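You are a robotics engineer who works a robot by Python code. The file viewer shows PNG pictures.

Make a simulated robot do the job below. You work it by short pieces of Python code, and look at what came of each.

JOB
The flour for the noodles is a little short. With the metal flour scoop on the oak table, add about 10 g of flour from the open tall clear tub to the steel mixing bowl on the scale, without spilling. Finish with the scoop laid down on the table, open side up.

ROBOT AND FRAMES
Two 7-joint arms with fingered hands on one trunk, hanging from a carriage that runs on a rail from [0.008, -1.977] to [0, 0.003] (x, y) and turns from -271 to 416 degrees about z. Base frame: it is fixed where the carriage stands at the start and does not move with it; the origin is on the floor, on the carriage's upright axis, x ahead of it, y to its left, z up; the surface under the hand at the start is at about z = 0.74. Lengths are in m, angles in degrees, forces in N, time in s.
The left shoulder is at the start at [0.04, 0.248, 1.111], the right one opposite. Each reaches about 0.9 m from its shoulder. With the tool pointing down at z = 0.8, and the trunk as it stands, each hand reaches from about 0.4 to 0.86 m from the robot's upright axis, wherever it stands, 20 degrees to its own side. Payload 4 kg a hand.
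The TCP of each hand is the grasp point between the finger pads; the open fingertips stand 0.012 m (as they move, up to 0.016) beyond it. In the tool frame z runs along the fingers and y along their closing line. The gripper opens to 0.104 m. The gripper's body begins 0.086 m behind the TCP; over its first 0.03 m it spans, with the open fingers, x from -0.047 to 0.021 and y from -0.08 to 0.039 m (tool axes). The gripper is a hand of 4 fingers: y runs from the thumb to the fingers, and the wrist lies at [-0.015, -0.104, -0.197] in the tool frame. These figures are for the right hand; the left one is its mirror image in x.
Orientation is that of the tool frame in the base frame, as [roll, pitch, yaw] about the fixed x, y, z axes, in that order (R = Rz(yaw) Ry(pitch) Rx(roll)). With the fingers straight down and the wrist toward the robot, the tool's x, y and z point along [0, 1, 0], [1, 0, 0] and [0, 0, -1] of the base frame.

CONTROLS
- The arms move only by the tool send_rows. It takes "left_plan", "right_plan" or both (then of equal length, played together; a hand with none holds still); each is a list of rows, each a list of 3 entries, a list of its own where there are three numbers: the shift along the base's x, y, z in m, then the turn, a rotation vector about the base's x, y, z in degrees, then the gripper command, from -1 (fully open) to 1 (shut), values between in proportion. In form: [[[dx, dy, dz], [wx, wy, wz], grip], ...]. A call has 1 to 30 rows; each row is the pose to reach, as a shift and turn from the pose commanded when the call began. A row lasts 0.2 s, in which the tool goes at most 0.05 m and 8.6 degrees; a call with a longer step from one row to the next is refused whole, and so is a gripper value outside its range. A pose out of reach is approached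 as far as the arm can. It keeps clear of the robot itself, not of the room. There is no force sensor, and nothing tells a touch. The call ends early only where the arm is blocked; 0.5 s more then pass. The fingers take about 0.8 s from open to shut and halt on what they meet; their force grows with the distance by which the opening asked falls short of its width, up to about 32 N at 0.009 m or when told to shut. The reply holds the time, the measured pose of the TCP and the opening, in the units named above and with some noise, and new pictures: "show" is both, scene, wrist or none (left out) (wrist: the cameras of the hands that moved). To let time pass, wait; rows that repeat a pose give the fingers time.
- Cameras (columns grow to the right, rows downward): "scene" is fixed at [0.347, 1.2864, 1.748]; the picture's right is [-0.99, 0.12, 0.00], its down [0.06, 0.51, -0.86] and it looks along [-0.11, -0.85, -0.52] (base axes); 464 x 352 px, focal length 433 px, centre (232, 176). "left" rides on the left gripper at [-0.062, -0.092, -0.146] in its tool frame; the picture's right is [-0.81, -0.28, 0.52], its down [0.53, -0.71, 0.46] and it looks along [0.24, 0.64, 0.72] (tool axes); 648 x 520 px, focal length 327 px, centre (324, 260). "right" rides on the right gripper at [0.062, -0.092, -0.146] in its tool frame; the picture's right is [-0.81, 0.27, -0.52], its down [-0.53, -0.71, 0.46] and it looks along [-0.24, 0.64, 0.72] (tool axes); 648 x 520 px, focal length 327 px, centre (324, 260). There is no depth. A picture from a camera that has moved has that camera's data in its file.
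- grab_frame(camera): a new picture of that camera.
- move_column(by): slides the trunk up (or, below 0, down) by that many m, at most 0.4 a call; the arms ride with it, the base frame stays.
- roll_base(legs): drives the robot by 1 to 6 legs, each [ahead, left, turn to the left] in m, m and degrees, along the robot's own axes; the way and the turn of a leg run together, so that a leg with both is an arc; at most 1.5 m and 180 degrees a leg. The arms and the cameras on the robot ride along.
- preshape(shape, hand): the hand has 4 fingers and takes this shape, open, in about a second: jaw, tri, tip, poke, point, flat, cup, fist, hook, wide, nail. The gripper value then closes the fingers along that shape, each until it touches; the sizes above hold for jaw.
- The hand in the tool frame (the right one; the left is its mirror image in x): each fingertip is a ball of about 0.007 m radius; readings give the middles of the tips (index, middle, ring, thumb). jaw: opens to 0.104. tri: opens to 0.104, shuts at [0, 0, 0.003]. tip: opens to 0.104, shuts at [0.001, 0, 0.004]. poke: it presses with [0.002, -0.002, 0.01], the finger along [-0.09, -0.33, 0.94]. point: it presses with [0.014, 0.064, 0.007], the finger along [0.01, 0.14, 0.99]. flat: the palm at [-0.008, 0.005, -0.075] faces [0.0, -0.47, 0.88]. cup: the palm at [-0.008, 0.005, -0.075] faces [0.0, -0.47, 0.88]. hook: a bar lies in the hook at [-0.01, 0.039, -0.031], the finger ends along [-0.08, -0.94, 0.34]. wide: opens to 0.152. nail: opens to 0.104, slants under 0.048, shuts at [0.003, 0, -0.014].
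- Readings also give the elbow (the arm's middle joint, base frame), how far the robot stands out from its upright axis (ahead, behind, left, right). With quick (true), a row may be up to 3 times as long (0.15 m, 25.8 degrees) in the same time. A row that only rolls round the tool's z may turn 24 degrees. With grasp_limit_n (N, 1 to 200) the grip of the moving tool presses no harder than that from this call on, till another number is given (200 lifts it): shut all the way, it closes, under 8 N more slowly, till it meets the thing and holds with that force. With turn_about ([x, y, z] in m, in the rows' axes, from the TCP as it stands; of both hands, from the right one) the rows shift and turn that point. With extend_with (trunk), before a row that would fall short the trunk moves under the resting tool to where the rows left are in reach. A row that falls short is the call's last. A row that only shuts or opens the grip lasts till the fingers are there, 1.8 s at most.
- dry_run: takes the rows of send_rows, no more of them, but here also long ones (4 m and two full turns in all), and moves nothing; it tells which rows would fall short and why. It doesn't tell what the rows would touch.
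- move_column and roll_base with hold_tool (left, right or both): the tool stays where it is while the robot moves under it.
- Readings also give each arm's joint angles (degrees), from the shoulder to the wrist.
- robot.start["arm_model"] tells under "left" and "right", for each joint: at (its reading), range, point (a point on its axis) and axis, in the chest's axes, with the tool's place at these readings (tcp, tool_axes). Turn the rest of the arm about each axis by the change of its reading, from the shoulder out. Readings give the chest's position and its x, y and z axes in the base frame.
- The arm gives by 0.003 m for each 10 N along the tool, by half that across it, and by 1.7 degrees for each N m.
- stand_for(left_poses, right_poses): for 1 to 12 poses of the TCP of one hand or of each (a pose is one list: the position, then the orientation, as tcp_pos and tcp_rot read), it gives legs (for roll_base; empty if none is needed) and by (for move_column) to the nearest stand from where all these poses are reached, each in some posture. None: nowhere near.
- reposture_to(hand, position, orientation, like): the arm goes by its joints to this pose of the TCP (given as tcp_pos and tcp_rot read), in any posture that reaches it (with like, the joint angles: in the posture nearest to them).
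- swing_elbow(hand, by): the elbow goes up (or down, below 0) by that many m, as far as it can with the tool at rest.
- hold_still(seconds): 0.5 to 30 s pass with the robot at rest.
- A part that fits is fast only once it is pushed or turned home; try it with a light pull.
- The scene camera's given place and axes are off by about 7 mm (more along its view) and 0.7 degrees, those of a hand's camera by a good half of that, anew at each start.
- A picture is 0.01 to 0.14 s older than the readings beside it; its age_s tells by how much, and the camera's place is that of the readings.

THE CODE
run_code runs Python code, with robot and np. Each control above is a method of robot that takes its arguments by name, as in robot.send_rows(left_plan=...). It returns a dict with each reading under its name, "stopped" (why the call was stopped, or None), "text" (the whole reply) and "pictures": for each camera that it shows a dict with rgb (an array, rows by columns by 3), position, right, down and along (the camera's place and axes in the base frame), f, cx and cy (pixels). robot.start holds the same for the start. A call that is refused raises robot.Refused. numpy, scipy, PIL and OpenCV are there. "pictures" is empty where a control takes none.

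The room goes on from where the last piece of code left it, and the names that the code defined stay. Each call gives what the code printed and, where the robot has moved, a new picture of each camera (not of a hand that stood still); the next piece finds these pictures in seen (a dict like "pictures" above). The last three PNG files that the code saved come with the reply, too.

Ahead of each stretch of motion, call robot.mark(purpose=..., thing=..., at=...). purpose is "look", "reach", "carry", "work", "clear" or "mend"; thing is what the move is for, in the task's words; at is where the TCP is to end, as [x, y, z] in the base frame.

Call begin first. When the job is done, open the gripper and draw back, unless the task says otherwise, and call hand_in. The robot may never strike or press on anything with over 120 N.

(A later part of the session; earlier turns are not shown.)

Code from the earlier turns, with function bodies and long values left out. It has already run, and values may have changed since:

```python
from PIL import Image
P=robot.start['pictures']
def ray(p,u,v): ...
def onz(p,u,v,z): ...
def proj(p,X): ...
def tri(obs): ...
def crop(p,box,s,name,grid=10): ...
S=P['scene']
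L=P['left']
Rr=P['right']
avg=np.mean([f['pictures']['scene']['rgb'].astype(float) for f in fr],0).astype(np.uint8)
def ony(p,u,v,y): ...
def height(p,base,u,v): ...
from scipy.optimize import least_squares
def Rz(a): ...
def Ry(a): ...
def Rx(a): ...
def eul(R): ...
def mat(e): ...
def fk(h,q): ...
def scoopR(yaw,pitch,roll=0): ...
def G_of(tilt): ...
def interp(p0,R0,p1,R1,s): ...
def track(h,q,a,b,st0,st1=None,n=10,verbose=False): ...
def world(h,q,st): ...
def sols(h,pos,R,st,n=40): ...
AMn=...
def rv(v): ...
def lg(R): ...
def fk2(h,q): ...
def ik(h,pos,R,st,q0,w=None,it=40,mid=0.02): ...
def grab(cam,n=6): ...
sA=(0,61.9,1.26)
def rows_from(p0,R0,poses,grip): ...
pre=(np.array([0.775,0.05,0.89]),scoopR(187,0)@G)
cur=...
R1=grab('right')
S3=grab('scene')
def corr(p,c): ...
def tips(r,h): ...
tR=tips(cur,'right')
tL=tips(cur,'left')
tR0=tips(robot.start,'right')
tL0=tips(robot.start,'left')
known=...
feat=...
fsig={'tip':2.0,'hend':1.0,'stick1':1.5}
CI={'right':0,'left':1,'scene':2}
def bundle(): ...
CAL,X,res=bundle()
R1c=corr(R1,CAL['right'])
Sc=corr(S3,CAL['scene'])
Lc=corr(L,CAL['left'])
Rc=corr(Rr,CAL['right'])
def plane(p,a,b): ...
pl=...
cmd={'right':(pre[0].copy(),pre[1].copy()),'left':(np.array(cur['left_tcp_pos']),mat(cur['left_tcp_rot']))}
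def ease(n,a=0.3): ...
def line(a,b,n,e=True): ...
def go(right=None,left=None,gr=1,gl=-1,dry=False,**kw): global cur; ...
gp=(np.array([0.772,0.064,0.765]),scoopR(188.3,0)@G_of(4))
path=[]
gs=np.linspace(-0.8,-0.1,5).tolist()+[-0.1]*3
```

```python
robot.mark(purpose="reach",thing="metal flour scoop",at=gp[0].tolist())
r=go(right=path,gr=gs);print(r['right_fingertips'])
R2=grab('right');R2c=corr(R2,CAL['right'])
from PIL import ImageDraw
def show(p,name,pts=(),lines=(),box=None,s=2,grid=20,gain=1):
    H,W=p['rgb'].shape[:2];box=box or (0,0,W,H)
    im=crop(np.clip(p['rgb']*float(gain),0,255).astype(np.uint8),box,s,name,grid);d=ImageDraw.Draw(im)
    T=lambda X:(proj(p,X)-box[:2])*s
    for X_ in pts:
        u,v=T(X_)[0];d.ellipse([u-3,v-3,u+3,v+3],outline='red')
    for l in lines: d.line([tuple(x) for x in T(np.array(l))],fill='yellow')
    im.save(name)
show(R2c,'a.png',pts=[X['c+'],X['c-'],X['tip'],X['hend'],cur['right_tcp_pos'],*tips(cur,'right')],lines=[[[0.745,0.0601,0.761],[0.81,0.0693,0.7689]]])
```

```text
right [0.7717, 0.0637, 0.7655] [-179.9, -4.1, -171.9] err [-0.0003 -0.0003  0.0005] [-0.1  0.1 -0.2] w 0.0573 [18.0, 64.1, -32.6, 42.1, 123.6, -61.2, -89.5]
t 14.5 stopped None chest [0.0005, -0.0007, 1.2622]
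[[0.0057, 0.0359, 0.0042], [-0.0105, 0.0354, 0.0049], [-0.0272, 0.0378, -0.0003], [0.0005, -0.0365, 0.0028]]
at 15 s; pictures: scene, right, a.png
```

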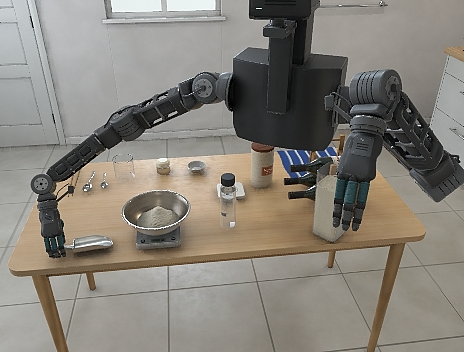

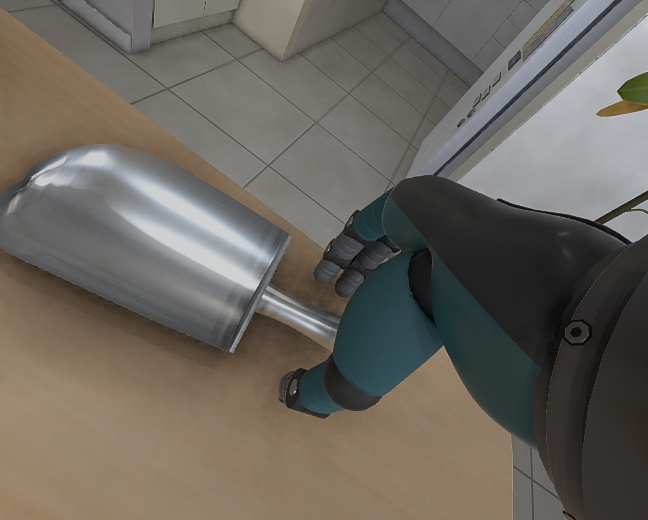

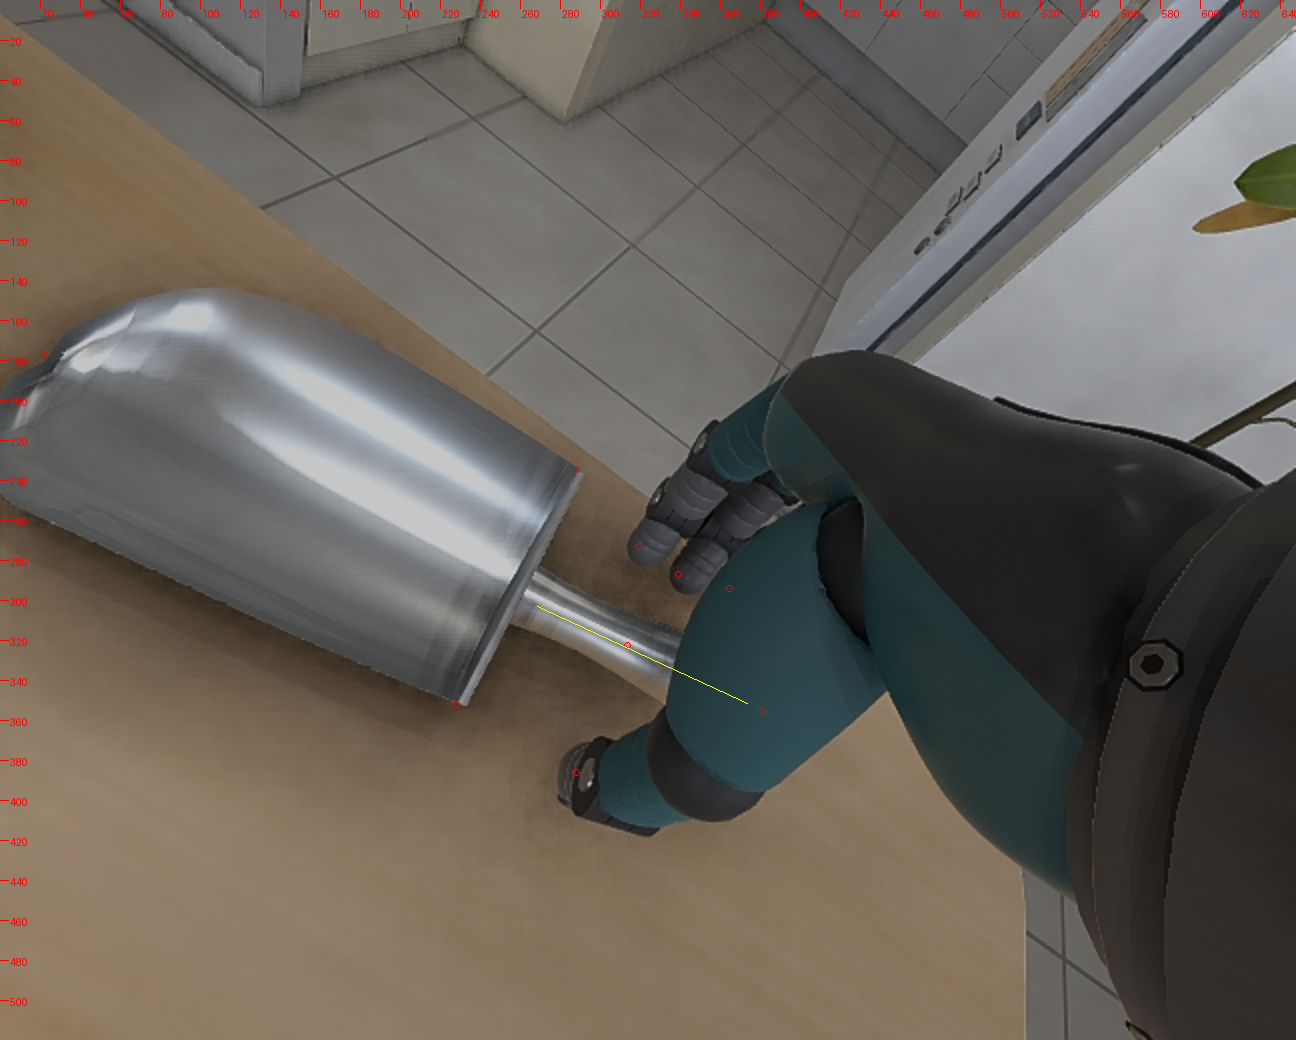

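```python
r=go(right=[gp]*3,gr=[0.4,0.7,1]);print(r['right_fingertips'])
R3=grab('right');R3c=corr(R3,CAL['right'])
show(R3c,'a.png',pts=[X['c+'],X['c-'],X['tip'],X['hend'],cur['right_tcp_pos'],*tips(cur,'right')],lines=[[[0.745,0.0601,0.761],[0.81,0.0693,0.7689]]],box=(0,120,420,420),s=3)
```

```text
right [0.7716, 0.0635, 0.7659] [-179.8, -4.1, -171.8] err [-0.0004 -0.0005  0.0009] [-0.2  0.1 -0.1] w 0.0175 [18.1, 64.1, -32.7, 42.1, 123.6, -61.2, -89.5]
t 16.5 stopped None chest [0.0005, -0.0007, 1.2622]
[[0.0013, 0.0165, 0.003], [-0.0109, 0.0154, 0.003], [-0.0272, 0.0115, -0.0009], [0.0019, -0.011, 0.0005]]
at 17 s; pictures: scene, right, a.png
```

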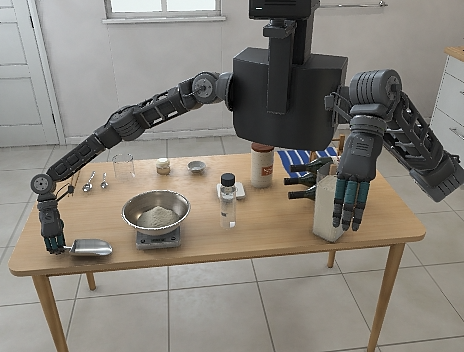

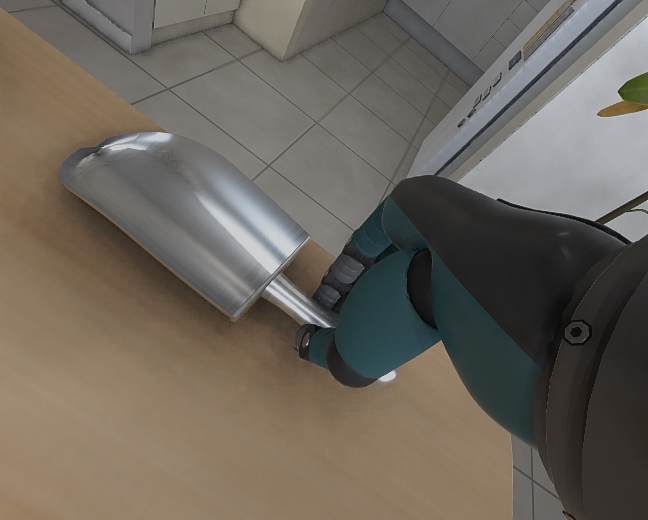

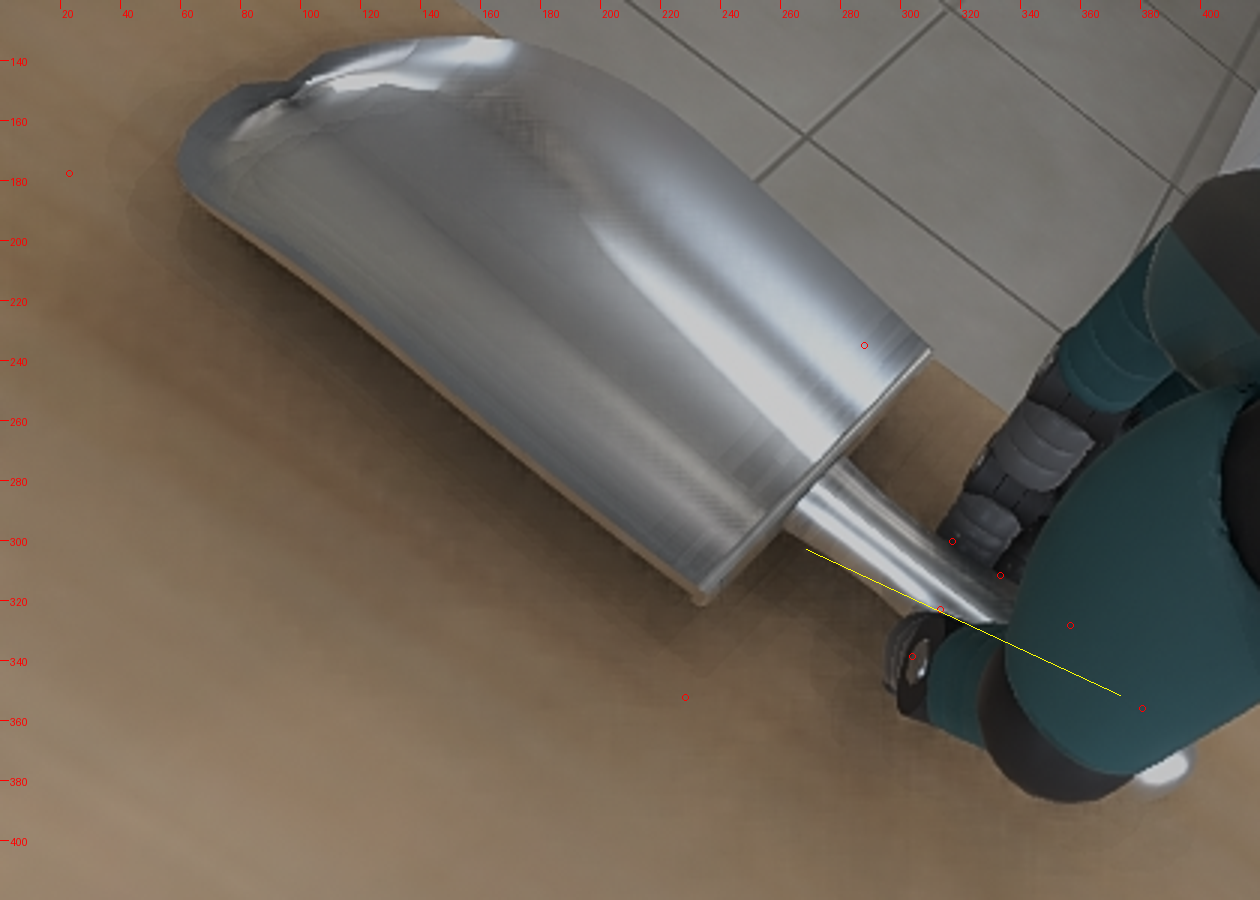

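```python
feat['c+'].append(('right',R2,(290.3,236.5)));feat['c-'].append(('right',R2,(232,352)));feat['tip'].append(('right',R2,(26,181)))
CAL,X,res=bundle();print(CAL,X,res.fun.round(1),sep='\n')
o=(X['c+']+X['c-'])/2;ey=X['c-']-X['c+'];W=np.linalg.norm(ey);ey/=W
ex=np.cross(ey,[0,0,1]);ex/=np.linalg.norm(ex);ez=np.cross(ex,ey);Rs0=np.array([ex,ey,ez]).T
print(W,eul(Rs0),{k:(v-o)@Rs0 for k,v in X.items()})
S4=grab('scene');crop(S4,(35,220,125,270),12,'b.png',10)
crop(R2,(0,130,150,270),7,'c.png',10)
```

```text
{'right': array([ 0.0023, -0.0006, -0.0056,  0.0014,  0.0089, -0.0029]), 'left': array([ 0.0007,  0.0022,  0.0025, -0.0019, -0.005 ,  0.0008]), 'scene': array([ 0.0054, -0.0046,  0.0049,  0.0001,  0.0032,  0.0016])}
{'c+': array([0.7315, 0.09  , 0.7818]), 'c-': array([0.7427, 0.0219, 0.7689]), 'tip': array([0.6079, 0.0424, 0.7481]), 'hend': array([0.8163, 0.0695, 0.7681]), 'stick1': array([ 0.8286, -0.2976,  0.7412])}
[ 1.1 -0.4  0.2  0.5  0.4  0.2 -0.1 -0.   0.1 -0.1  0.4 -0.4 -0.4 -0.2  0.5  0.2 -0.1  0.6  0.  -0.6  0.1 -0.5  0.7  1.   0.1  0.5  0.2  0.1 -0.
 -0.3  0.5  0.5 -1.1  0.2 -0.6 -0.4 -0.1 -0.2 -0.7  0.1  1.1  0.1 -0.9 -0.8 -0.8  0.  -0.8  0.1  0.4  0.2 -0.3  0.4  0.3  0.3 -0.  -0.3 -0.1  0.1
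  0.4 -0.3  0.9  0.3 -0.1  0.1 -0.3 -0.2  0.8 -0.2 -1.9  0.2  0.7  0.8  0.2  1.5 -0.5 -0.3 -0.8  0.1  0.8 -0.7  0.7  0.   0.3  0.2]
0.07021488674509387 [ -10.6345    0.     -170.6761] {'c+': array([ 0.    , -0.0351, -0.    ]), 'c-': array([0.    , 0.0351, 0.    ]), 'tip': array([ 0.1297, -0.0025, -0.0282]), 'hend': array([-0.0803,  0.0008, -0.0072]), 'stick1': array([-0.033 ,  0.3637,  0.0336])}
at 17 s; pictures: b.png, c.png
```

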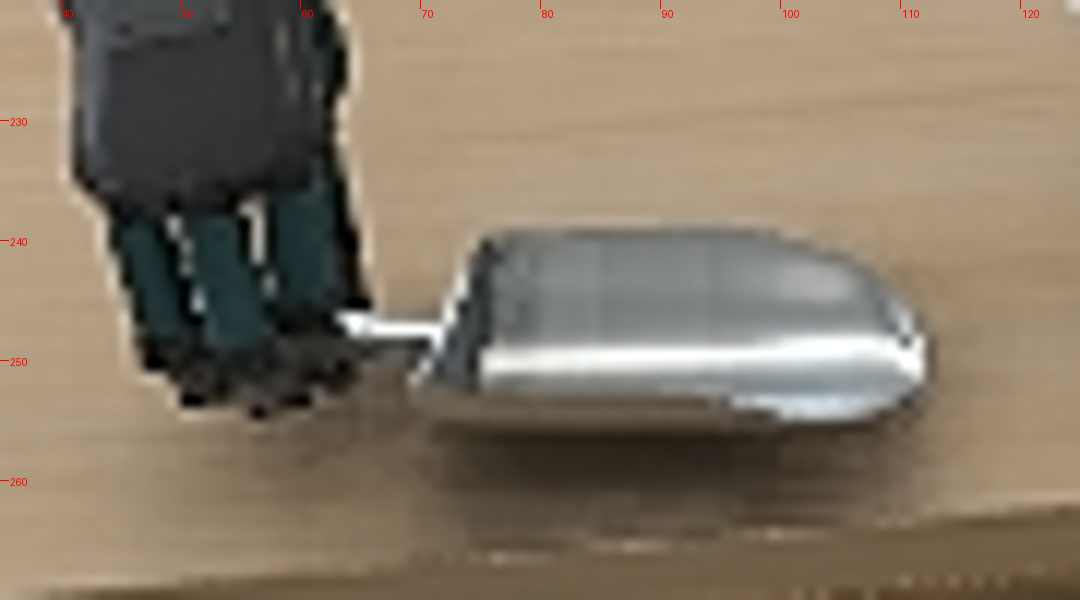

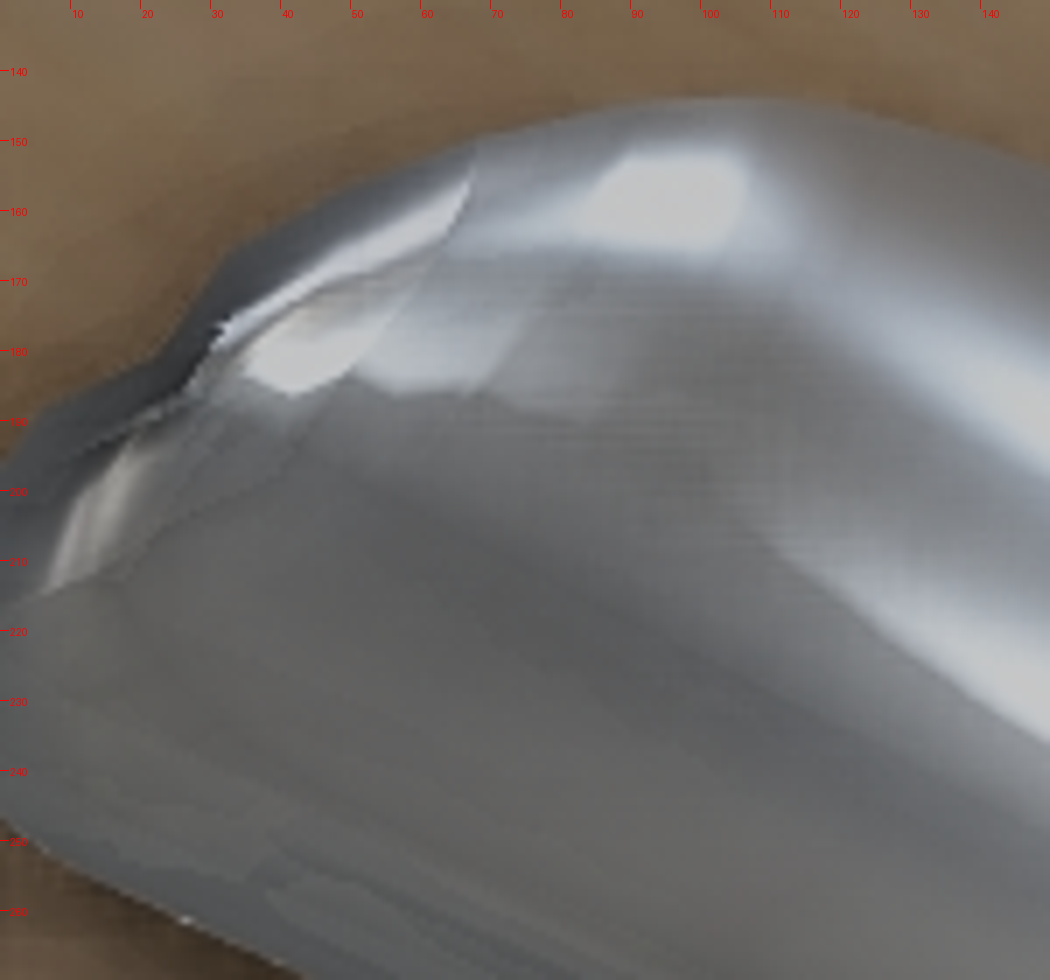

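```python
feat['tip'][-1]=('right',R2,(23,181));CAL,X,res=bundle()
SM={'c+':np.array([0,-0.035,0]),'c-':np.array([0,0.035,0]),'tip':np.array([0.130,0,-0.028]),'hend':np.array([-0.0803,0,-0.0072])}
def tool(r,h='right'): return np.array(r[h+'_tcp_pos']),mat(r[h+'_tcp_rot'])
def pnp(obs,r,init):
    pt,Rt=tool(r)
    def f(x):
        R=Rt@rv(x[3:])@init[1];t=pt+Rt@(init[0]+x[:3])
        return np.concatenate([(proj(corr(p,CAL[c]),t+R@SM[n])[0]-uv)/s for c,p,n,uv,s in obs])
    rr=least_squares(f,np.zeros(6),x_scale=0.001)
    H=(init[0]+rr.x[:3],rv(rr.x[3:])@init[1]);print('res',rr.fun.round(1));print('in tool',H[0],'rel eul',eul(np.diag([1,-1,-1])@H[1]),'tip in tool',H[0]+H[1]@SM['tip'],'world eul',eul(Rt@H[1]),'tip',pt+Rt@(H[0]+H[1]@SM['tip']))
    return H
pt,Rt=tool(cur);H0=(Rt.T@(o-pt),Rt.T@Rs0);print(H0[0],eul(np.diag([1,-1,-1])@H0[1]))
H=pnp([('right',R3,'c+',(310.3,237),1),('right',R3,'c-',(233.5,321),1),('right',R3,'tip',(96,147),1.5),('right',R3,'hend',(384,368),5),('scene',S4,'c+',(69.5,251.7),1),('scene',S4,'c-',(75,239.5),1),('scene',S4,'tip',(112,250),1)],cur,H0)
```

```text
[ 0.0358 -0.0026 -0.0069] [-10.7544   4.1031   1.1125]
res [ 0.4 -0.1  0.1 -0.1 -0.4  0.1 -1.2  0.6 -0.1 -0.3  0.5  0.1 -0.4  0.8]
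in tool [ 0.0331  0.0096 -0.007 ] rel eul [ -6.3178   2.9766 -13.6462] tip in tool [0.1571 0.0429 0.0276] world eul [ -5.1573  -0.9609 174.5814] tip [0.6084 0.0832 0.7495]
at 17 s; pictures: none, as the robot has not moved
```

```python
robot.mark(purpose="carry",thing="metal flour scoop",at=[0.76,0.064,0.89])
up=(np.array([0.76,0.064,0.89]),gp[1])
r=go(right=line(cmd['right'],up,7));print(r['right_fingertips'])
R4=grab('right')
def spts(H,r): 
    pt,Rt=tool(r);return [pt+Rt@(H[0]+H[1]@v) for v in SM.values()]
show(corr(R4,CAL['right']),'a.png',pts=spts(H,cur),box=(0,100,420,420),s=3)
```

```text
right [0.7594, 0.0649, 0.8905] [-179.8, -4.0, -171.9] err [-0.0006  0.0009  0.0005] [-0.2 -0.  -0.2] w 0.0164 [2.2, 88.6, -30.0, 68.9, 141.5, -53.9, -80.4]
t 18.4 stopped None chest [0.001, 0.0004, 1.2615]
[[0.0074, 0.0139, 0.003], [-0.0109, 0.0154, 0.003], [-0.0271, 0.0157, -0.0006], [-0.0014, -0.0117, 0.0013]]
at 18 s; pictures: scene, right, a.png
```

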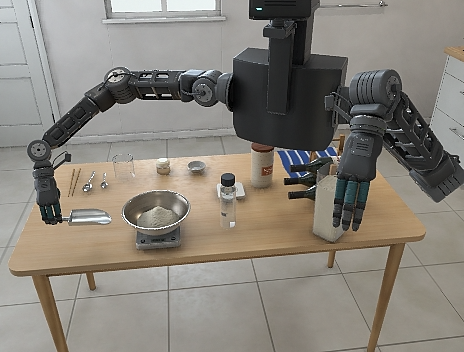

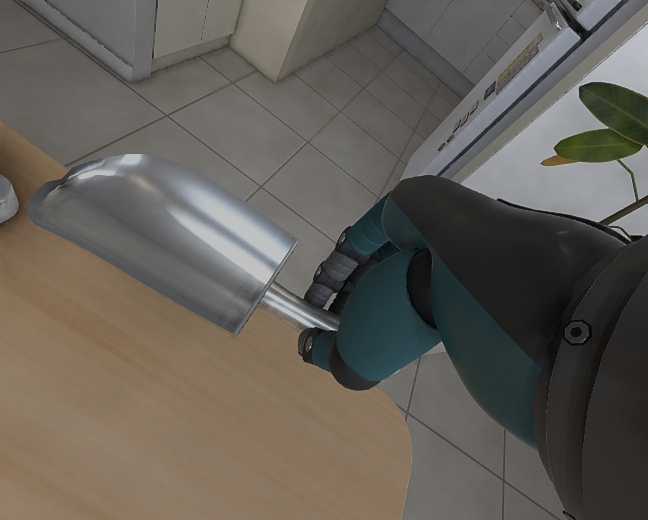

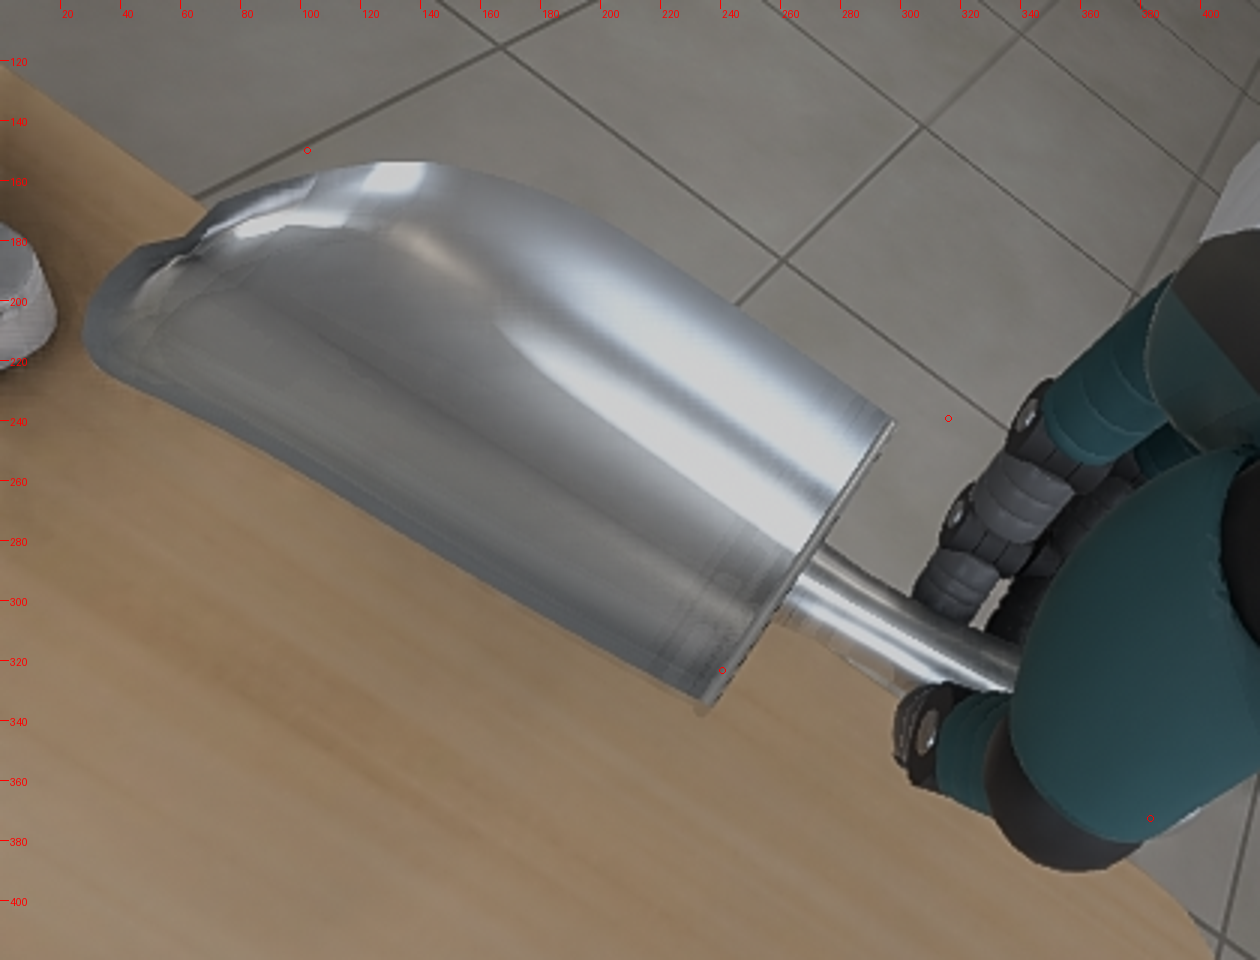

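```python
def camA(p):
    A=np.array([p['right'],p['down'],p['along']]).T;U,_,Vt=np.linalg.svd(A);return U@Vt
TC={}
for h in ('right','left'):
    pt,Rt=tool(robot.start,h);p=P[h];TC[h]=(Rt.T@(p['position']-pt),Rt.T@camA(p));print(h,TC[h])
def toolp(p,h='right'):
    Rt=camA(p)@TC[h][1].T;return p['position']-Rt@TC[h][0],Rt
print(toolp(R4)[0],eul(toolp(R4)[1]),toolp(R3)[0],eul(toolp(R3)[1]))
for i in range(3):
    p=robot.grab_frame(camera='right');print(p['taken'],toolp(p['pictures']['right'])[0],eul(toolp(p['pictures']['right'])[1]))
def pnp(obs,pR,init):
    pt,Rt=toolp(pR)
    def f(x):
        R=Rt@rv(x[3:])@init[1];t=pt+Rt@(init[0]+x[:3])
        return np.concatenate([(proj(corr(p,CAL[c]),t+R@SM[n])[0]-uv)/s for c,p,n,uv,s in obs]+[x[:3]/0.01,x[3:]/0.2])
    rr=least_squares(f,np.zeros(6),x_scale=0.001)
    H=(init[0]+rr.x[:3],rv(rr.x[3:])@init[1]);print('res',rr.fun.round(1));print('in tool',H[0],'rel eul',eul(np.diag([1,-1,-1])@H[1]),'tip in tool',H[0]+H[1]@SM['tip'],'world eul',eul(Rt@H[1]),'tip',pt+Rt@(H[0]+H[1]@SM['tip']))
    return H
def spts(H,pR): 
    pt,Rt=toolp(pR);return [pt+Rt@(H[0]+H[1]@v) for v in SM.values()]
R5=grab('right');S5=grab('scene')
crop(R5,(0,100,420,420),3,'a.png',20);crop(S5,(30,190,125,240),12,'b.png',10)
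```

```text
right (array([ 0.0634, -0.0929, -0.147 ]), array([[-0.8106, -0.531 , -0.247 ],
       [ 0.273 , -0.7158,  0.6428],
       [-0.5181,  0.4536,  0.7251]]))
left (array([-0.0635, -0.0904, -0.147 ]), array([[-0.8096,  0.5333,  0.2451],
       [-0.2761, -0.7145,  0.6428],
       [ 0.518 ,  0.4528,  0.7258]]))
[0.7572 0.0662 0.8902] [-179.9272   -4.0506 -171.7485] [0.773  0.0658 0.7656] [-179.8291   -4.1794 -171.7366]
 [0.7572 0.0662 0.8902] [-179.9272   -4.0506 -171.7485]
 [0.7572 0.0662 0.8902] [-179.9272   -4.0506 -171.7485]
 [0.7572 0.0662 0.8902] [-179.9272   -4.0506 -171.7485]
at 18 s; pictures: a.png, b.png
```

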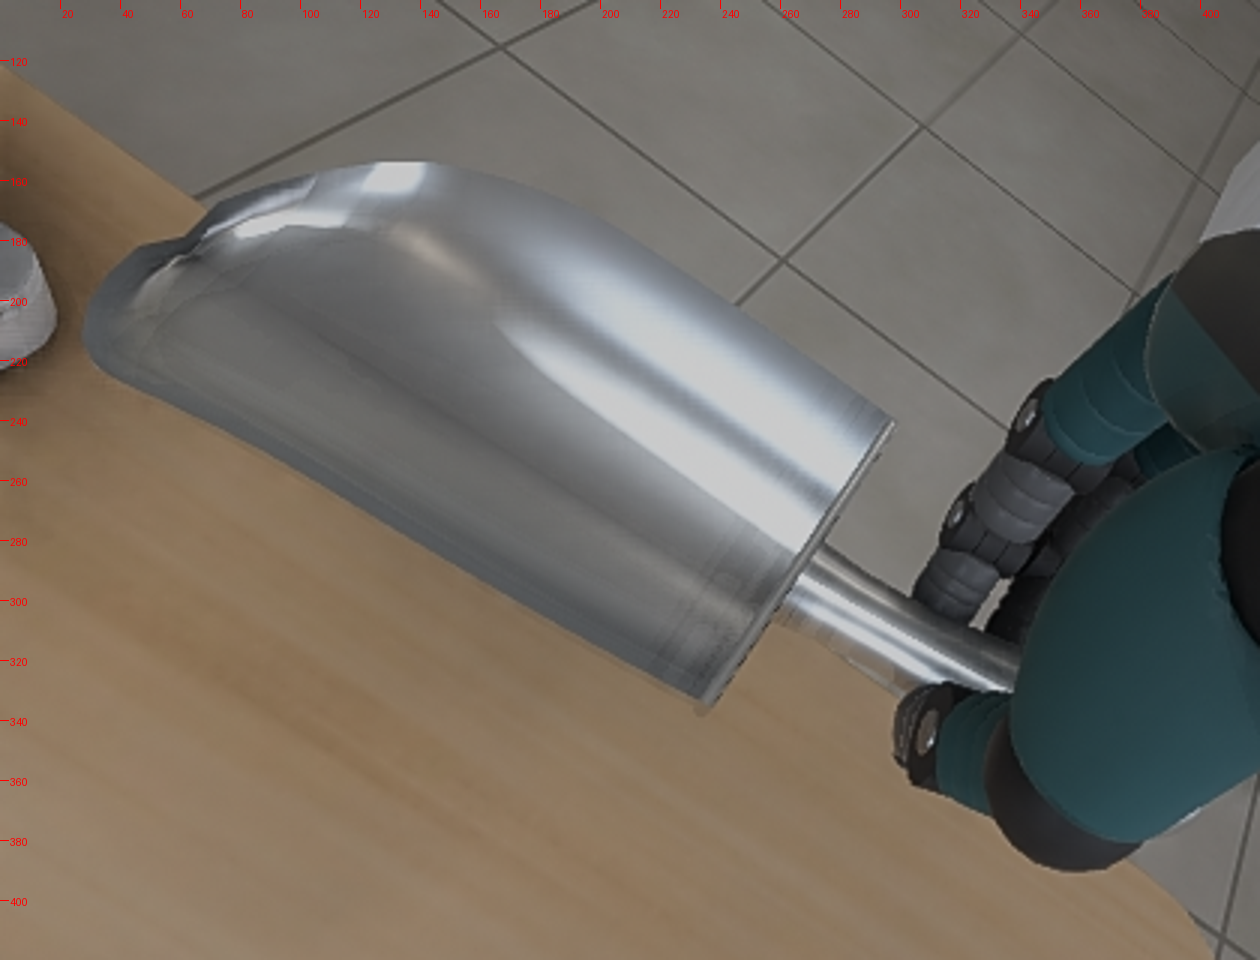

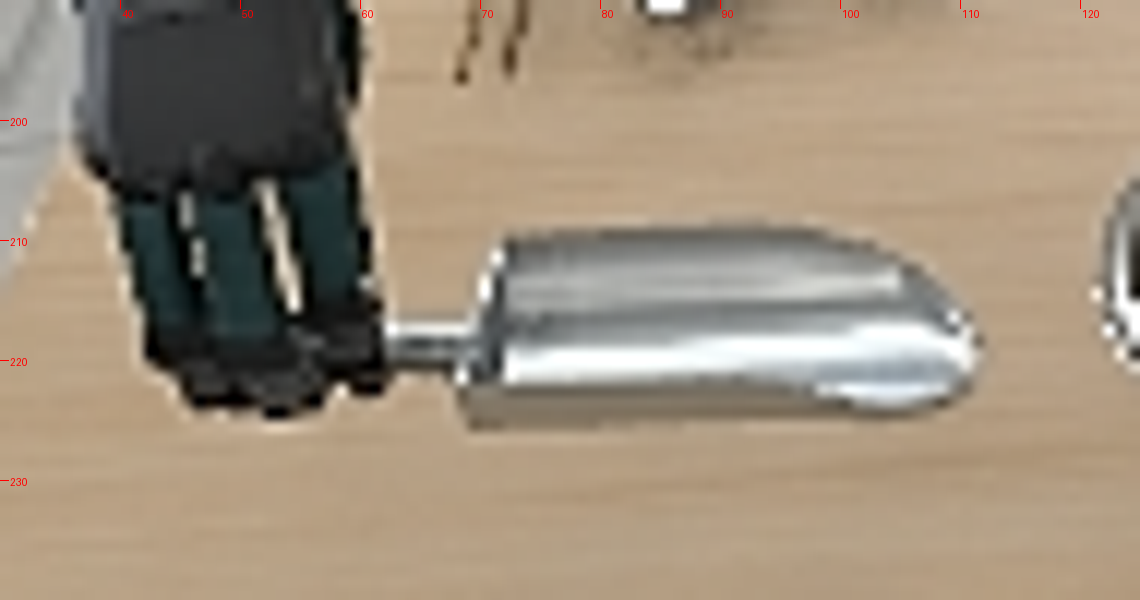

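```python
Ar=(TC['right'][1]+np.diag([-1,1,1])@TC['left'][1]@np.diag([-1,1,1]))/2;U,_,Vt=np.linalg.svd(Ar);Ar=U@Vt
TC={'right':(np.array([0.062,-0.092,-0.146]),Ar),'left':(np.array([-0.062,-0.092,-0.146]),np.diag([-1,1,1])@Ar@np.diag([-1,1,1]))}
H=pnp([('right',R5,'c+',(298,241.3),.7),('right',R5,'c-',(235.5,335.3),.7),('right',R5,'tip',(62,178.5),1),('scene',S5,'c+',(68.5,221.5),1),('scene',S5,'c-',(72,210),1),('scene',S5,'tip',(111,219),1)],R5,H)
Sc=corr(S,CAL['scene']);S3c=corr(S3,CAL['scene'])
c=onz(Sc,328.5,231.5,0.74);print('tub',c,height(Sc,c,340,168.5),height(Sc,c,336,184))
for uv in [(313,232.5),(333,243),(344,232)]: print(onz(Sc,*uv,0.74))
b=onz(S3c,228,224,0.74);print('bottle',b,height(S3c,b,228,176))
b=onz(S3c,262,183,0.74);print('canister',b,height(S3c,b,263,146))
b=onz(Sc,357,213,0.74);print('rack',b,height(Sc,b,365,163))
# bowl rim circle
obs=[(S3c,uv) for uv in [(122.3,212),(152,228.7),(158,190.5),(190,207),(135,225.5),(175,224),(138,194.5),(180,196)]]+[(corr(Rr,CAL['right']),uv) for uv in [(0,315),(60,323),(104,361),(117,410),(103,465),(60,516)]]
def f(x): return [np.linalg.norm(onz(p,*uv,x[2])[:2]-x[:2])-x[3] for p,uv in obs]
rr=least_squares(f,[0.46,-0.01,0.85,0.11]);print('bowl',rr.x,rr.fun.round(4))
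print('display',onz(S3c,151,240.5,0.768),onz(S3c,165,239.5,0.768))
```

```text
res [ 0.2  0.   0.1  0.1 -0.1 -0.1  0.4  0.2  0.2 -0.4  1.   0.9  0.1 -0.6  0.3  0.4 -0.2 -0.6]
in tool [ 0.0339  0.0035 -0.0036] rel eul [-1.9015  6.3766 -6.1635] tip in tool [0.1591 0.018  0.0387] world eul [  -1.4167    2.351  -177.9632] tip [0.5938 0.0599 0.8639]
tub [-0.1772  0.0638  0.74  ] [-0.184   0.0668  1.012 ] [-0.1789  0.0645  0.949 ]
[-0.1183  0.0622  0.74  ]
[-0.1724  0.1296  0.74  ]
[-0.2333  0.074   0.74  ]
bottle [ 0.1881 -0.0288  0.74  ] [ 0.1872 -0.0287  0.9535]
canister [ 0.005  -0.3021  0.74  ] [ 0.0073 -0.3026  0.922 ]
rack [-0.3257 -0.0348  0.74  ] [-0.322  -0.0367  0.9658]
bowl [ 0.4505 -0.0232  0.8403  0.1187] [ 0.     -0.0006  0.0002  0.0039 -0.0035  0.0027  0.0033 -0.0062 -0.0006  0.0018 -0.0012 -0.0001  0.0022 -0.0017]
display [0.4721 0.0673 0.768 ] [0.4233 0.0681 0.768 ]
at 18 s; pictures: none, as the robot has not moved
```

```python
def T_of(tip,yaw,pitch,roll=0,H_=None):
    H_=H if H_ is None else H_
    Rs=scoopR(yaw,pitch,roll);Rt=Rs@H_[1].T
    return np.array(tip)-Rt@(H_[0]+H_[1]@SM['tip']),Rt
def torobot(pose,stFrom,stTo):
    B=Rz(stTo[1]-stFrom[1]);return B@(pose[0]-[0,stFrom[0],stFrom[2]])+[0,stTo[0],stTo[2]],B@pose[1]
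qr=np.array(cur['right_joint angles'])
tub=np.array([-0.18,0.065,0.95]);yaw=221;f=Rz(yaw)@[1,0,0]
for sB in [(-0.4,90,1.26),(-0.42,100,1.26),(-0.47,100,1.26),(-0.47,110,1.26),(-0.52,100,1.26)]:
    print(sB)
    B0=T_of(tub+[0,0,0.12],yaw,45)
    q1=track('right',qr,cmd['right'],torobot(B0,sB,sA),sA)
    q1=track('right',q1,B0,T_of(tub,yaw,62),sB)
    q1=track('right',q1,T_of(tub,yaw,62),T_of(tub+f*0.04,yaw,35),sB)
    q1=track('right',q1,T_of(tub+f*0.04,yaw,35),T_of(tub+f*0.04+[0,0,0.11],yaw,-5),sB)
bowl=np.array([0.45,-0.02,0.87])
for sC,yw in [((-0.25,30,1.26),150),((-0.3,30,1.26),150),((-0.3,35,1.26),160),((-0.2,25,1.26),160),((-0.3,35,1.26),180),((-0.25,35,1.26),180)]:
    print(sC,yw)
    a=torobot(T_of(tub+f*0.04+[0,0,0.11],yaw,-5),sB,sC);print('  arrives',a[0].round(2))
    q2=track('right',q1,a,T_of(bowl,yw,10),sC)
    q2=track('right',q2,T_of(bowl,yw,10),T_of(bowl,yw,65),sC)
```

```text
(-0.4, 90, 1.26)
right [-66. 147.  86. 103.  64. -87.  39.] worst 0.289 elbow [0.5  0.08 1.38] wrist [0.28 0.36 1.41] d 0.47
right [ -66.  147.   76.  113.   51. -103.   55.] worst 0.4189 elbow [ 0.4  -0.09  1.37] wrist [0.07 0.02 1.33] d 0.427
right [-66. 147.  73. 107.  59. -72.  55.] worst 0.4061 elbow [ 0.4  -0.09  1.37] wrist [0.08 0.05 1.33] d 0.452
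right [-66. 147.  66.  93. 104. -35.  26.] worst 0.2821 elbow [ 0.4  -0.09  1.37] wrist [0.14 0.14 1.31] d 0.51
(-0.42, 100, 1.26)
right [-66. 147.  84. 101.  64. -88.  37.] worst 0.1878 elbow [0.5  0.08 1.37] wrist [0.29 0.37 1.4 ] d 0.476
right [ -66.  147.   73.  109.   51. -101.   52.] worst 0.3214 elbow [ 0.34 -0.05  1.37] wrist [0.   0.03 1.32] d 0.443
right [-66. 147.  70. 106.  60. -72.  53.] worst 0.309 elbow [ 0.34 -0.05  1.37] wrist [0.01 0.06 1.31] d 0.458
right [-66. 147.  61.  96. 103. -34.  28.] worst 0.181 elbow [ 0.34 -0.05  1.36] wrist [0.05 0.13 1.27] d 0.5
(-0.47, 100, 1.26)
right [-66. 147.  82.  94.  64. -83.  32.] worst 0.2053 elbow [0.5  0.08 1.37] wrist [0.34 0.39 1.41] d 0.507
right [-66. 147.  72. 103.  49. -95.  47.] worst 0.3272 elbow [ 0.34 -0.1   1.37] wrist [0.01 0.02 1.32] d 0.471
right [-66. 147.  68.  98.  62. -67.  47.] worst 0.3156 elbow [ 0.34 -0.1   1.37] wrist [0.03 0.05 1.31] d 0.491
right [-66. 147.  60.  84. 115. -35.  14.] worst 0.2002 elbow [ 0.34 -0.1   1.36] wrist [0.08 0.13 1.29] d 0.542
(-0.47, 110, 1.26)
right [-66. 147.  79.  98.  64. -86.  33.] worst 0.0731 elbow [0.5  0.08 1.37] wrist [0.32 0.38 1.38] d 0.489
right [-66. 147.  69. 104.  50. -96.  46.] worst 0.2135 elbow [ 0.27 -0.04  1.37] wrist [-0.07  0.01  1.3 ] d 0.466
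right [-66. 147.  64. 102.  62. -69.  50.] worst 0.2013 elbow [ 0.27 -0.04  1.36] wrist [-0.06  0.03  1.28] d 0.473
right [-62. 140.  52.  95. 108. -33.  22.] worst 0.0686 elbow [ 0.31 -0.05  1.37] wrist [0.03 0.12 1.26] d 0.503
(-0.52, 100, 1.26)
right [ 86.   7. -67.  77.  36. -94.   7.] worst 0.0 elbow [0.4  0.2  1.25] wrist [0.22 0.48 1.37] d 0.569
right [ 86.   2. -88.  78.  26. -93.  18.] worst 0.0 elbow [ 0.16 -0.12  1.24] wrist [-0.19 -0.07  1.24] d 0.563
right [ 79.  12. -77.  80.  40. -80.  20.] worst 0.0 elbow [ 0.22 -0.12  1.2 ] wrist [-0.11 -0.    1.25] d 0.558
right [ 72.  20. -60.  69.  73. -68.   7.] worst 0.0 elbow [ 0.27 -0.12  1.18] wrist [0.03 0.12 1.26] d 0.594
(-0.25, 30, 1.26) 150
  arrives [0.6  0.06 1.07]
right [ 53.  45. -64.  99.  54. -58.  13.] worst 0.0 elbow [ 0.44 -0.52  1.12] wrist [ 0.55 -0.19  1.12] d 0.488
right [  67.   20.  -85.  110.    7. -108.   20.] worst 0.0 elbow [ 0.45 -0.37  1.14] wrist [ 0.31 -0.05  1.15] d 0.437
(-0.3, 30, 1.26) 150
  arrives [0.6  0.01 1.07]
right [ 56.  37. -66.  92.  53. -60.  14.] worst 0.0 elbow [ 0.45 -0.53  1.12] wrist [ 0.55 -0.19  1.12] d 0.516
right [  71.   12.  -88.  100.   10. -105.   22.] worst 0.0 elbow [ 0.44 -0.38  1.15] wrist [ 0.31 -0.05  1.15] d 0.482
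(-0.3, 35, 1.26) 160
  arrives [0.57 0.06 1.07]
right [ 55.  40. -63.  88.  60. -58.   0.] worst 0.0 elbow [ 0.47 -0.5   1.12] wrist [ 0.58 -0.17  1.12] d 0.528
right [  65.   22.  -82.  109.    6. -100.   14.] worst 0.0 elbow [ 0.46 -0.39  1.13] wrist [ 0.32 -0.07  1.15] d 0.444
(-0.2, 25, 1.26) 160
  arrives [0.62 0.06 1.07]
right [ 54.  40. -62.  91.  65. -58.  -9.] worst 0.0 elbow [ 0.42 -0.49  1.12] wrist [ 0.58 -0.17  1.12] d 0.517
right [ 60.  27. -80. 120.   2. -97.   9.] worst 0.0 elbow [ 0.43 -0.4   1.11] wrist [ 0.32 -0.07  1.15] d 0.393
(-0.3, 35, 1.26) 180
  arrives [0.57 0.06 1.07]
right [ 59.  28. -59.  69.  74. -61. -32.] worst 0.0 elbow [ 0.46 -0.43  1.12] wrist [ 0.62 -0.12  1.12] d 0.592
right [ 57.  30. -74. 115.   5. -81.  -2.] worst 0.0 elbow [ 0.46 -0.45  1.11] wrist [ 0.34 -0.12  1.15] d 0.415
(-0.25, 35, 1.26) 180
  arrives [0.57 0.11 1.07]
right [ 55.  36. -58.  78.  76. -61. -32.] worst 0.0 elbow [ 0.47 -0.43  1.12] wrist [ 0.62 -0.12  1.12] d 0.563
right [ 52.  37. -71. 124.   4. -81.  -3.] worst 0.0 elbow [ 0.46 -0.44  1.1 ] wrist [ 0.34 -0.12  1.15] d 0.372
at 18 s; pictures: none, as the robot has not moved
```

```python
def campose(h,pose):
    A=pose[1]@TC[h][1];p=dict(position=pose[0]+pose[1]@TC[h][0],right=A[:,0],down=A[:,1],along=A[:,2],f=327.3,cx=324.,cy=260.)
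    return corr(p,CAL[h])
sB=(-0.5,102,1.26)
def sq(c,half,ang,z): return np.array([np.r_[c[:2],z]+Rz(ang)@[a*half,b*half,0] for a,b in [(1,1),(1,-1),(-1,-1),(-1,1),(1,1)]])
for pit in (30,45,55):
    B0=T_of(tub+[0,0,0.115],221,pit);print(pit,B0[0],proj(campose('right',B0),sq(tub,0.05,41,1.012))[:4].round(0).tolist(),proj(campose('right',B0),tub).round(0))
ql=np.array(cur['left_joint angles'])
def left_view(target,campos,px,st,q0,wq=0.3):
    rg=AMn['left']['rg']
    def f(q):
        p,R,pts,_=fk2('left',q);B=Rz(st[1]);pose=(B@p+[0,st[0],st[2]],B@R);c=campose('left',pose)
        d=np.array(target)-c['position'];d/=np.linalg.norm(d)
        return np.r_[(c['position']-campos)*100,(d-ray(c,*px)[1])*40,wq*(q-q0)/10,np.maximum(0,np.abs(q-rg.mean(1))-(rg[:,1]-rg[:,0])/2+15)*0.3]
    q=least_squares(f,q0).x;p,R,pts,_=fk2('left',q);B=Rz(st[1]);pose=(B@p+[0,st[0],st[2]],B@R);c=campose('left',pose)
    pts=pts@B.T+[0,st[0],st[2]]
    print('q',q.round(0),'tcp',pose[0].round(3),eul(pose[1]).round(0),'cam',c['position'].round(3),'px',proj(c,target).round(0),'elbow',pts[3].round(2),'wrist',pts[5].round(2),'tips',[(pose[0]+pose[1]@v).round(2) for v in ([0,0.06,0],[0,-0.06,0])])
    return q,pose
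qL1,LP1=left_view([-0.18,0.065,0.99],[-0.40,0.05,1.2],(490,260),sB,ql)
qL1b,LP1b=left_view([-0.18,0.065,0.99],[-0.40,0.03,1.2],(480,300),sB,ql)
for sC in [(-0.3,35,1.26),(-0.22,28,1.26)]:
    print(torobot(LP1,sB,sC)[0])
    qL2,LP2=left_view([0.45,0.06,0.80],[0.34,0.24,0.98],(490,280),sC,qL1)
```

```text
30 [-0.0809  0.151   1.1646] [[149.0, 218.0], [37.0, 310.0], [-149.0, 177.0], [40.0, 104.0]] [[ 18. 223.]]
45 [-0.1037  0.1311  1.1952] [[129.0, 206.0], [10.0, 295.0], [-183.0, 144.0], [29.0, 76.0]] [[-19. 190.]]
55 [-0.122   0.1153  1.2108] [[115.0, 196.0], [-9.0, 283.0], [-204.0, 122.0], [25.0, 58.0]] [[-45. 165.]]
q [  51.   32.  -25.   70.   77. -100.   40.] tcp [-0.34   0.029  1.031] [-129.   32. -143.] cam [-0.399  0.05   1.201] px [[490. 260.]] elbow [-0.46 -0.31  1.1 ] wrist [-0.49  0.02  1.2 ] tips [array([-0.34,  0.07,  0.99]), array([-0.34, -0.02,  1.07])]
q [ 44.  32. -20.  77.  74. -92.  41.] tcp [-0.336  0.043  1.032] [-137.   39. -143.] cam [-0.4    0.03   1.201] px [[480. 300.]] elbow [-0.46 -0.33  1.08] wrist [-0.49 -0.    1.19] tips [array([-0.34,  0.09,  1.  ]), array([-0.33, -0.01,  1.06])]
[0.3543 0.22   1.031 ]
q [ 30.  27. -27.  66.  71. -78.  42.] tcp [0.351 0.163 0.817] [-122.   31.  168.] cam [0.341 0.241 0.98 ] px [[490. 280.]] elbow [-0.05  0.14  1.02] wrist [0.27 0.3  0.97] tips [array([0.38, 0.19, 0.77]), array([0.32, 0.14, 0.86])]
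[0.4151 0.253  1.031 ]
q [ 18.  31. -22.  82.  71. -69.  35.] tcp [0.372 0.18  0.813] [-135.   39.  148.] cam [0.341 0.241 0.98 ] px [[490. 280.]] elbow [-0.06  0.21  1.  ] wrist [0.28 0.31 0.97] tips [array([0.42, 0.2 , 0.78]), array([0.33, 0.16, 0.85])]
at 18 s; pictures: none, as the robot has not moved
```

```python
qL1,LP1=left_view([-0.18,0.065,0.99],[-0.41,0.07,1.25],(510,270),sB,ql,wq=0.5)
B0=T_of(tub+[0,0,0.125],221,45)
RB=torobot(B0,sB,sA);LB=torobot(LP1,sB,sA)
cmd['left']=tool(cur,'left')
print(RB[0],LB[0],np.linalg.norm(RB[0]-cmd['right'][0]),np.degrees(np.linalg.norm(lg(RB[1]@cmd['right'][1].T))),np.degrees(np.linalg.norm(lg(LB[1]@cmd['left'][1].T))))
n=20
pr=line(cmd['right'],RB,n);pl=line(cmd['left'],LB,n)
for p,R in pr[::2]: print(p.round(3),(p+R@(H[0]+H[1]@SM['tip'])).round(3))
go(right=pr,left=pl,dry=True)
```

```text
q [  64.   35.  -37.   63.   79. -101.   37.] tcp [-0.373  0.045  1.074] [-135.   26. -148.] cam [-0.408  0.066  1.25 ] px [[511. 272.]] elbow [-0.47 -0.29  1.16] wrist [-0.5   0.04  1.26] tips [array([-0.38,  0.09,  1.04]), array([-0.37, -0.  ,  1.11])]
[0.3272 0.5496 1.2052] [0.0661 0.6572 1.0738] 0.722832950536483 42.66073640373753 51.49370641782464
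[0.757 0.067 0.892] [0.595 0.061 0.864]
[0.737 0.09  0.907] [0.576 0.085 0.873]
[0.695 0.137 0.937] [0.537 0.132 0.892]
[0.636 0.203 0.98 ] [0.483 0.199 0.919]
[0.574 0.272 1.025] [0.429 0.269 0.948]
[0.512 0.342 1.07 ] [0.376 0.339 0.978]
[0.451 0.411 1.115] [0.324 0.409 1.009]
[0.391 0.478 1.158] [0.277 0.476 1.04 ]
[0.35  0.524 1.188] [0.244 0.522 1.062]
[0.33  0.547 1.203] [0.228 0.545 1.074]
every row is in reach
left fingertips at the last pose, as now bent (base frame): [[0.096, 0.692, 1.037], [0.081, 0.694, 1.028], [0.066, 0.7, 1.023], [0.043, 0.617, 1.109]]
right fingertips at the last pose, as now bent (base frame): [[0.322, 0.563, 1.197], [0.336, 0.566, 1.208], [0.348, 0.568, 1.221], [0.33, 0.538, 1.206]]
at 18 s; pictures: scene
```

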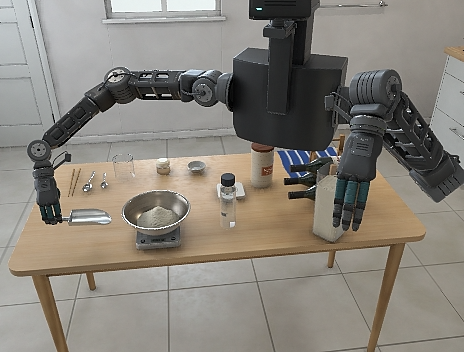

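```python
n=24
pr=[]
for s in ease(n,0.25):
    p,R=interp(*cmd['right'],*RB,s);p[2]=cmd['right'][0][2]+(RB[0][2]-cmd['right'][0][2])*(1-(1-s)**2);pr.append((p,R))
pl=line(cmd['left'],LB,n)
print(np.linalg.norm(np.diff([p for p,R in pr],axis=0),axis=1).max())
t_=robot.dry_run(right_plan=rows_from(*cmd['right'],pr,1),left_plan=rows_from(*cmd['left'],pl,-1))['text'];print(t_)
if t_.startswith('every row'):
    robot.mark(purpose="carry",thing="metal flour scoop to the flour tub",at=B0[0].tolist())
    r=go(right=pr,left=pl);print(r['left_elbow'],r['right_elbow'],r['right_fingertips'])
```

```text
0.045832243274154645
every row is in reach
left fingertips at the last pose, as now bent (base frame): [[0.096, 0.692, 1.037], [0.081, 0.694, 1.028], [0.066, 0.7, 1.023], [0.043, 0.617, 1.109]]
right fingertips at the last pose, as now bent (base frame): [[0.322, 0.563, 1.197], [0.336, 0.566, 1.208], [0.348, 0.568, 1.221], [0.33, 0.538, 1.206]]
right [0.3273, 0.5495, 1.205] [-173.5, 38.4, -171.8] err [ 0.0001 -0.0001 -0.0002] [ 0.1 -0.2 -0.2] w 0.0 [89.1, 12.0, -70.7, 83.2, 39.7, -96.0, 12.4]
left [0.0652, 0.6564, 1.0734] [-135.1, 26.2, 172.2] err [-0.0009 -0.0008 -0.0004] [0.2 0.  0. ] w 0.1035 [63.1, 34.6, -36.5, 63.5, 78.5, -101.3, 37.1]
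t 24.9 stopped None chest [0.0002, -0.0002, 1.2594]
[-0.2276, 0.462, 1.157] [0.4253, 0.1877, 1.2659] [[0.0052, -0.0064, -0.0001], [-0.0072, 0.0098, 0.0063], [-0.0267, 0.0031, 0.0], [-0.0031, 0.0066, -0.0018]]
at 25 s; pictures: scene, right, left
```

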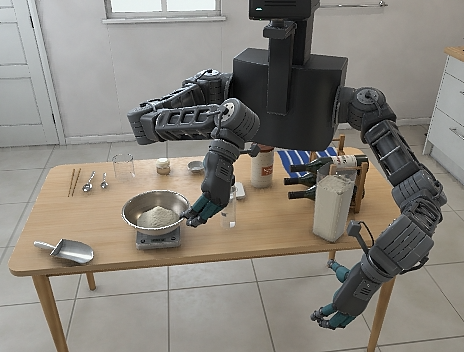

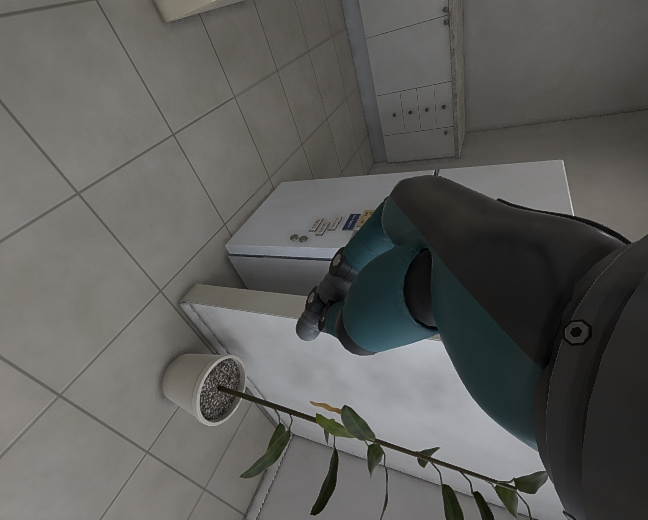

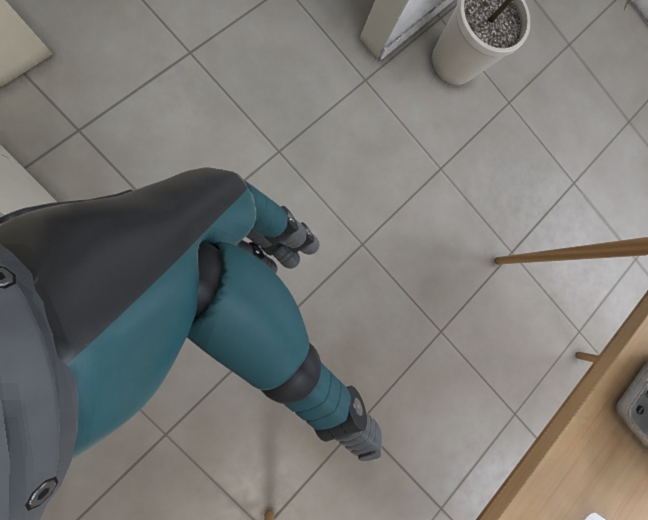

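```python
S6=grab('scene',10);R6=grab('right');L6=grab('left')
crop(S6,(5,220,125,290),11,'a.png',10)
ims=[crop(p,(255,180,415,470),3,'t.png',20,) for p in (R1,R2,R5,R6)]
im=Image.new('RGB',(480*4,870))
for i,x in enumerate(ims): im.paste(x.point(lambda v:min(255,int(255*(v/255)**0.7))),(480*i,0))
im.save('b.png')
crop(S6,(110,135,280,260),7,'c.png',10)
```

```text
at 25 s; pictures: t.png, b.png, c.png
```

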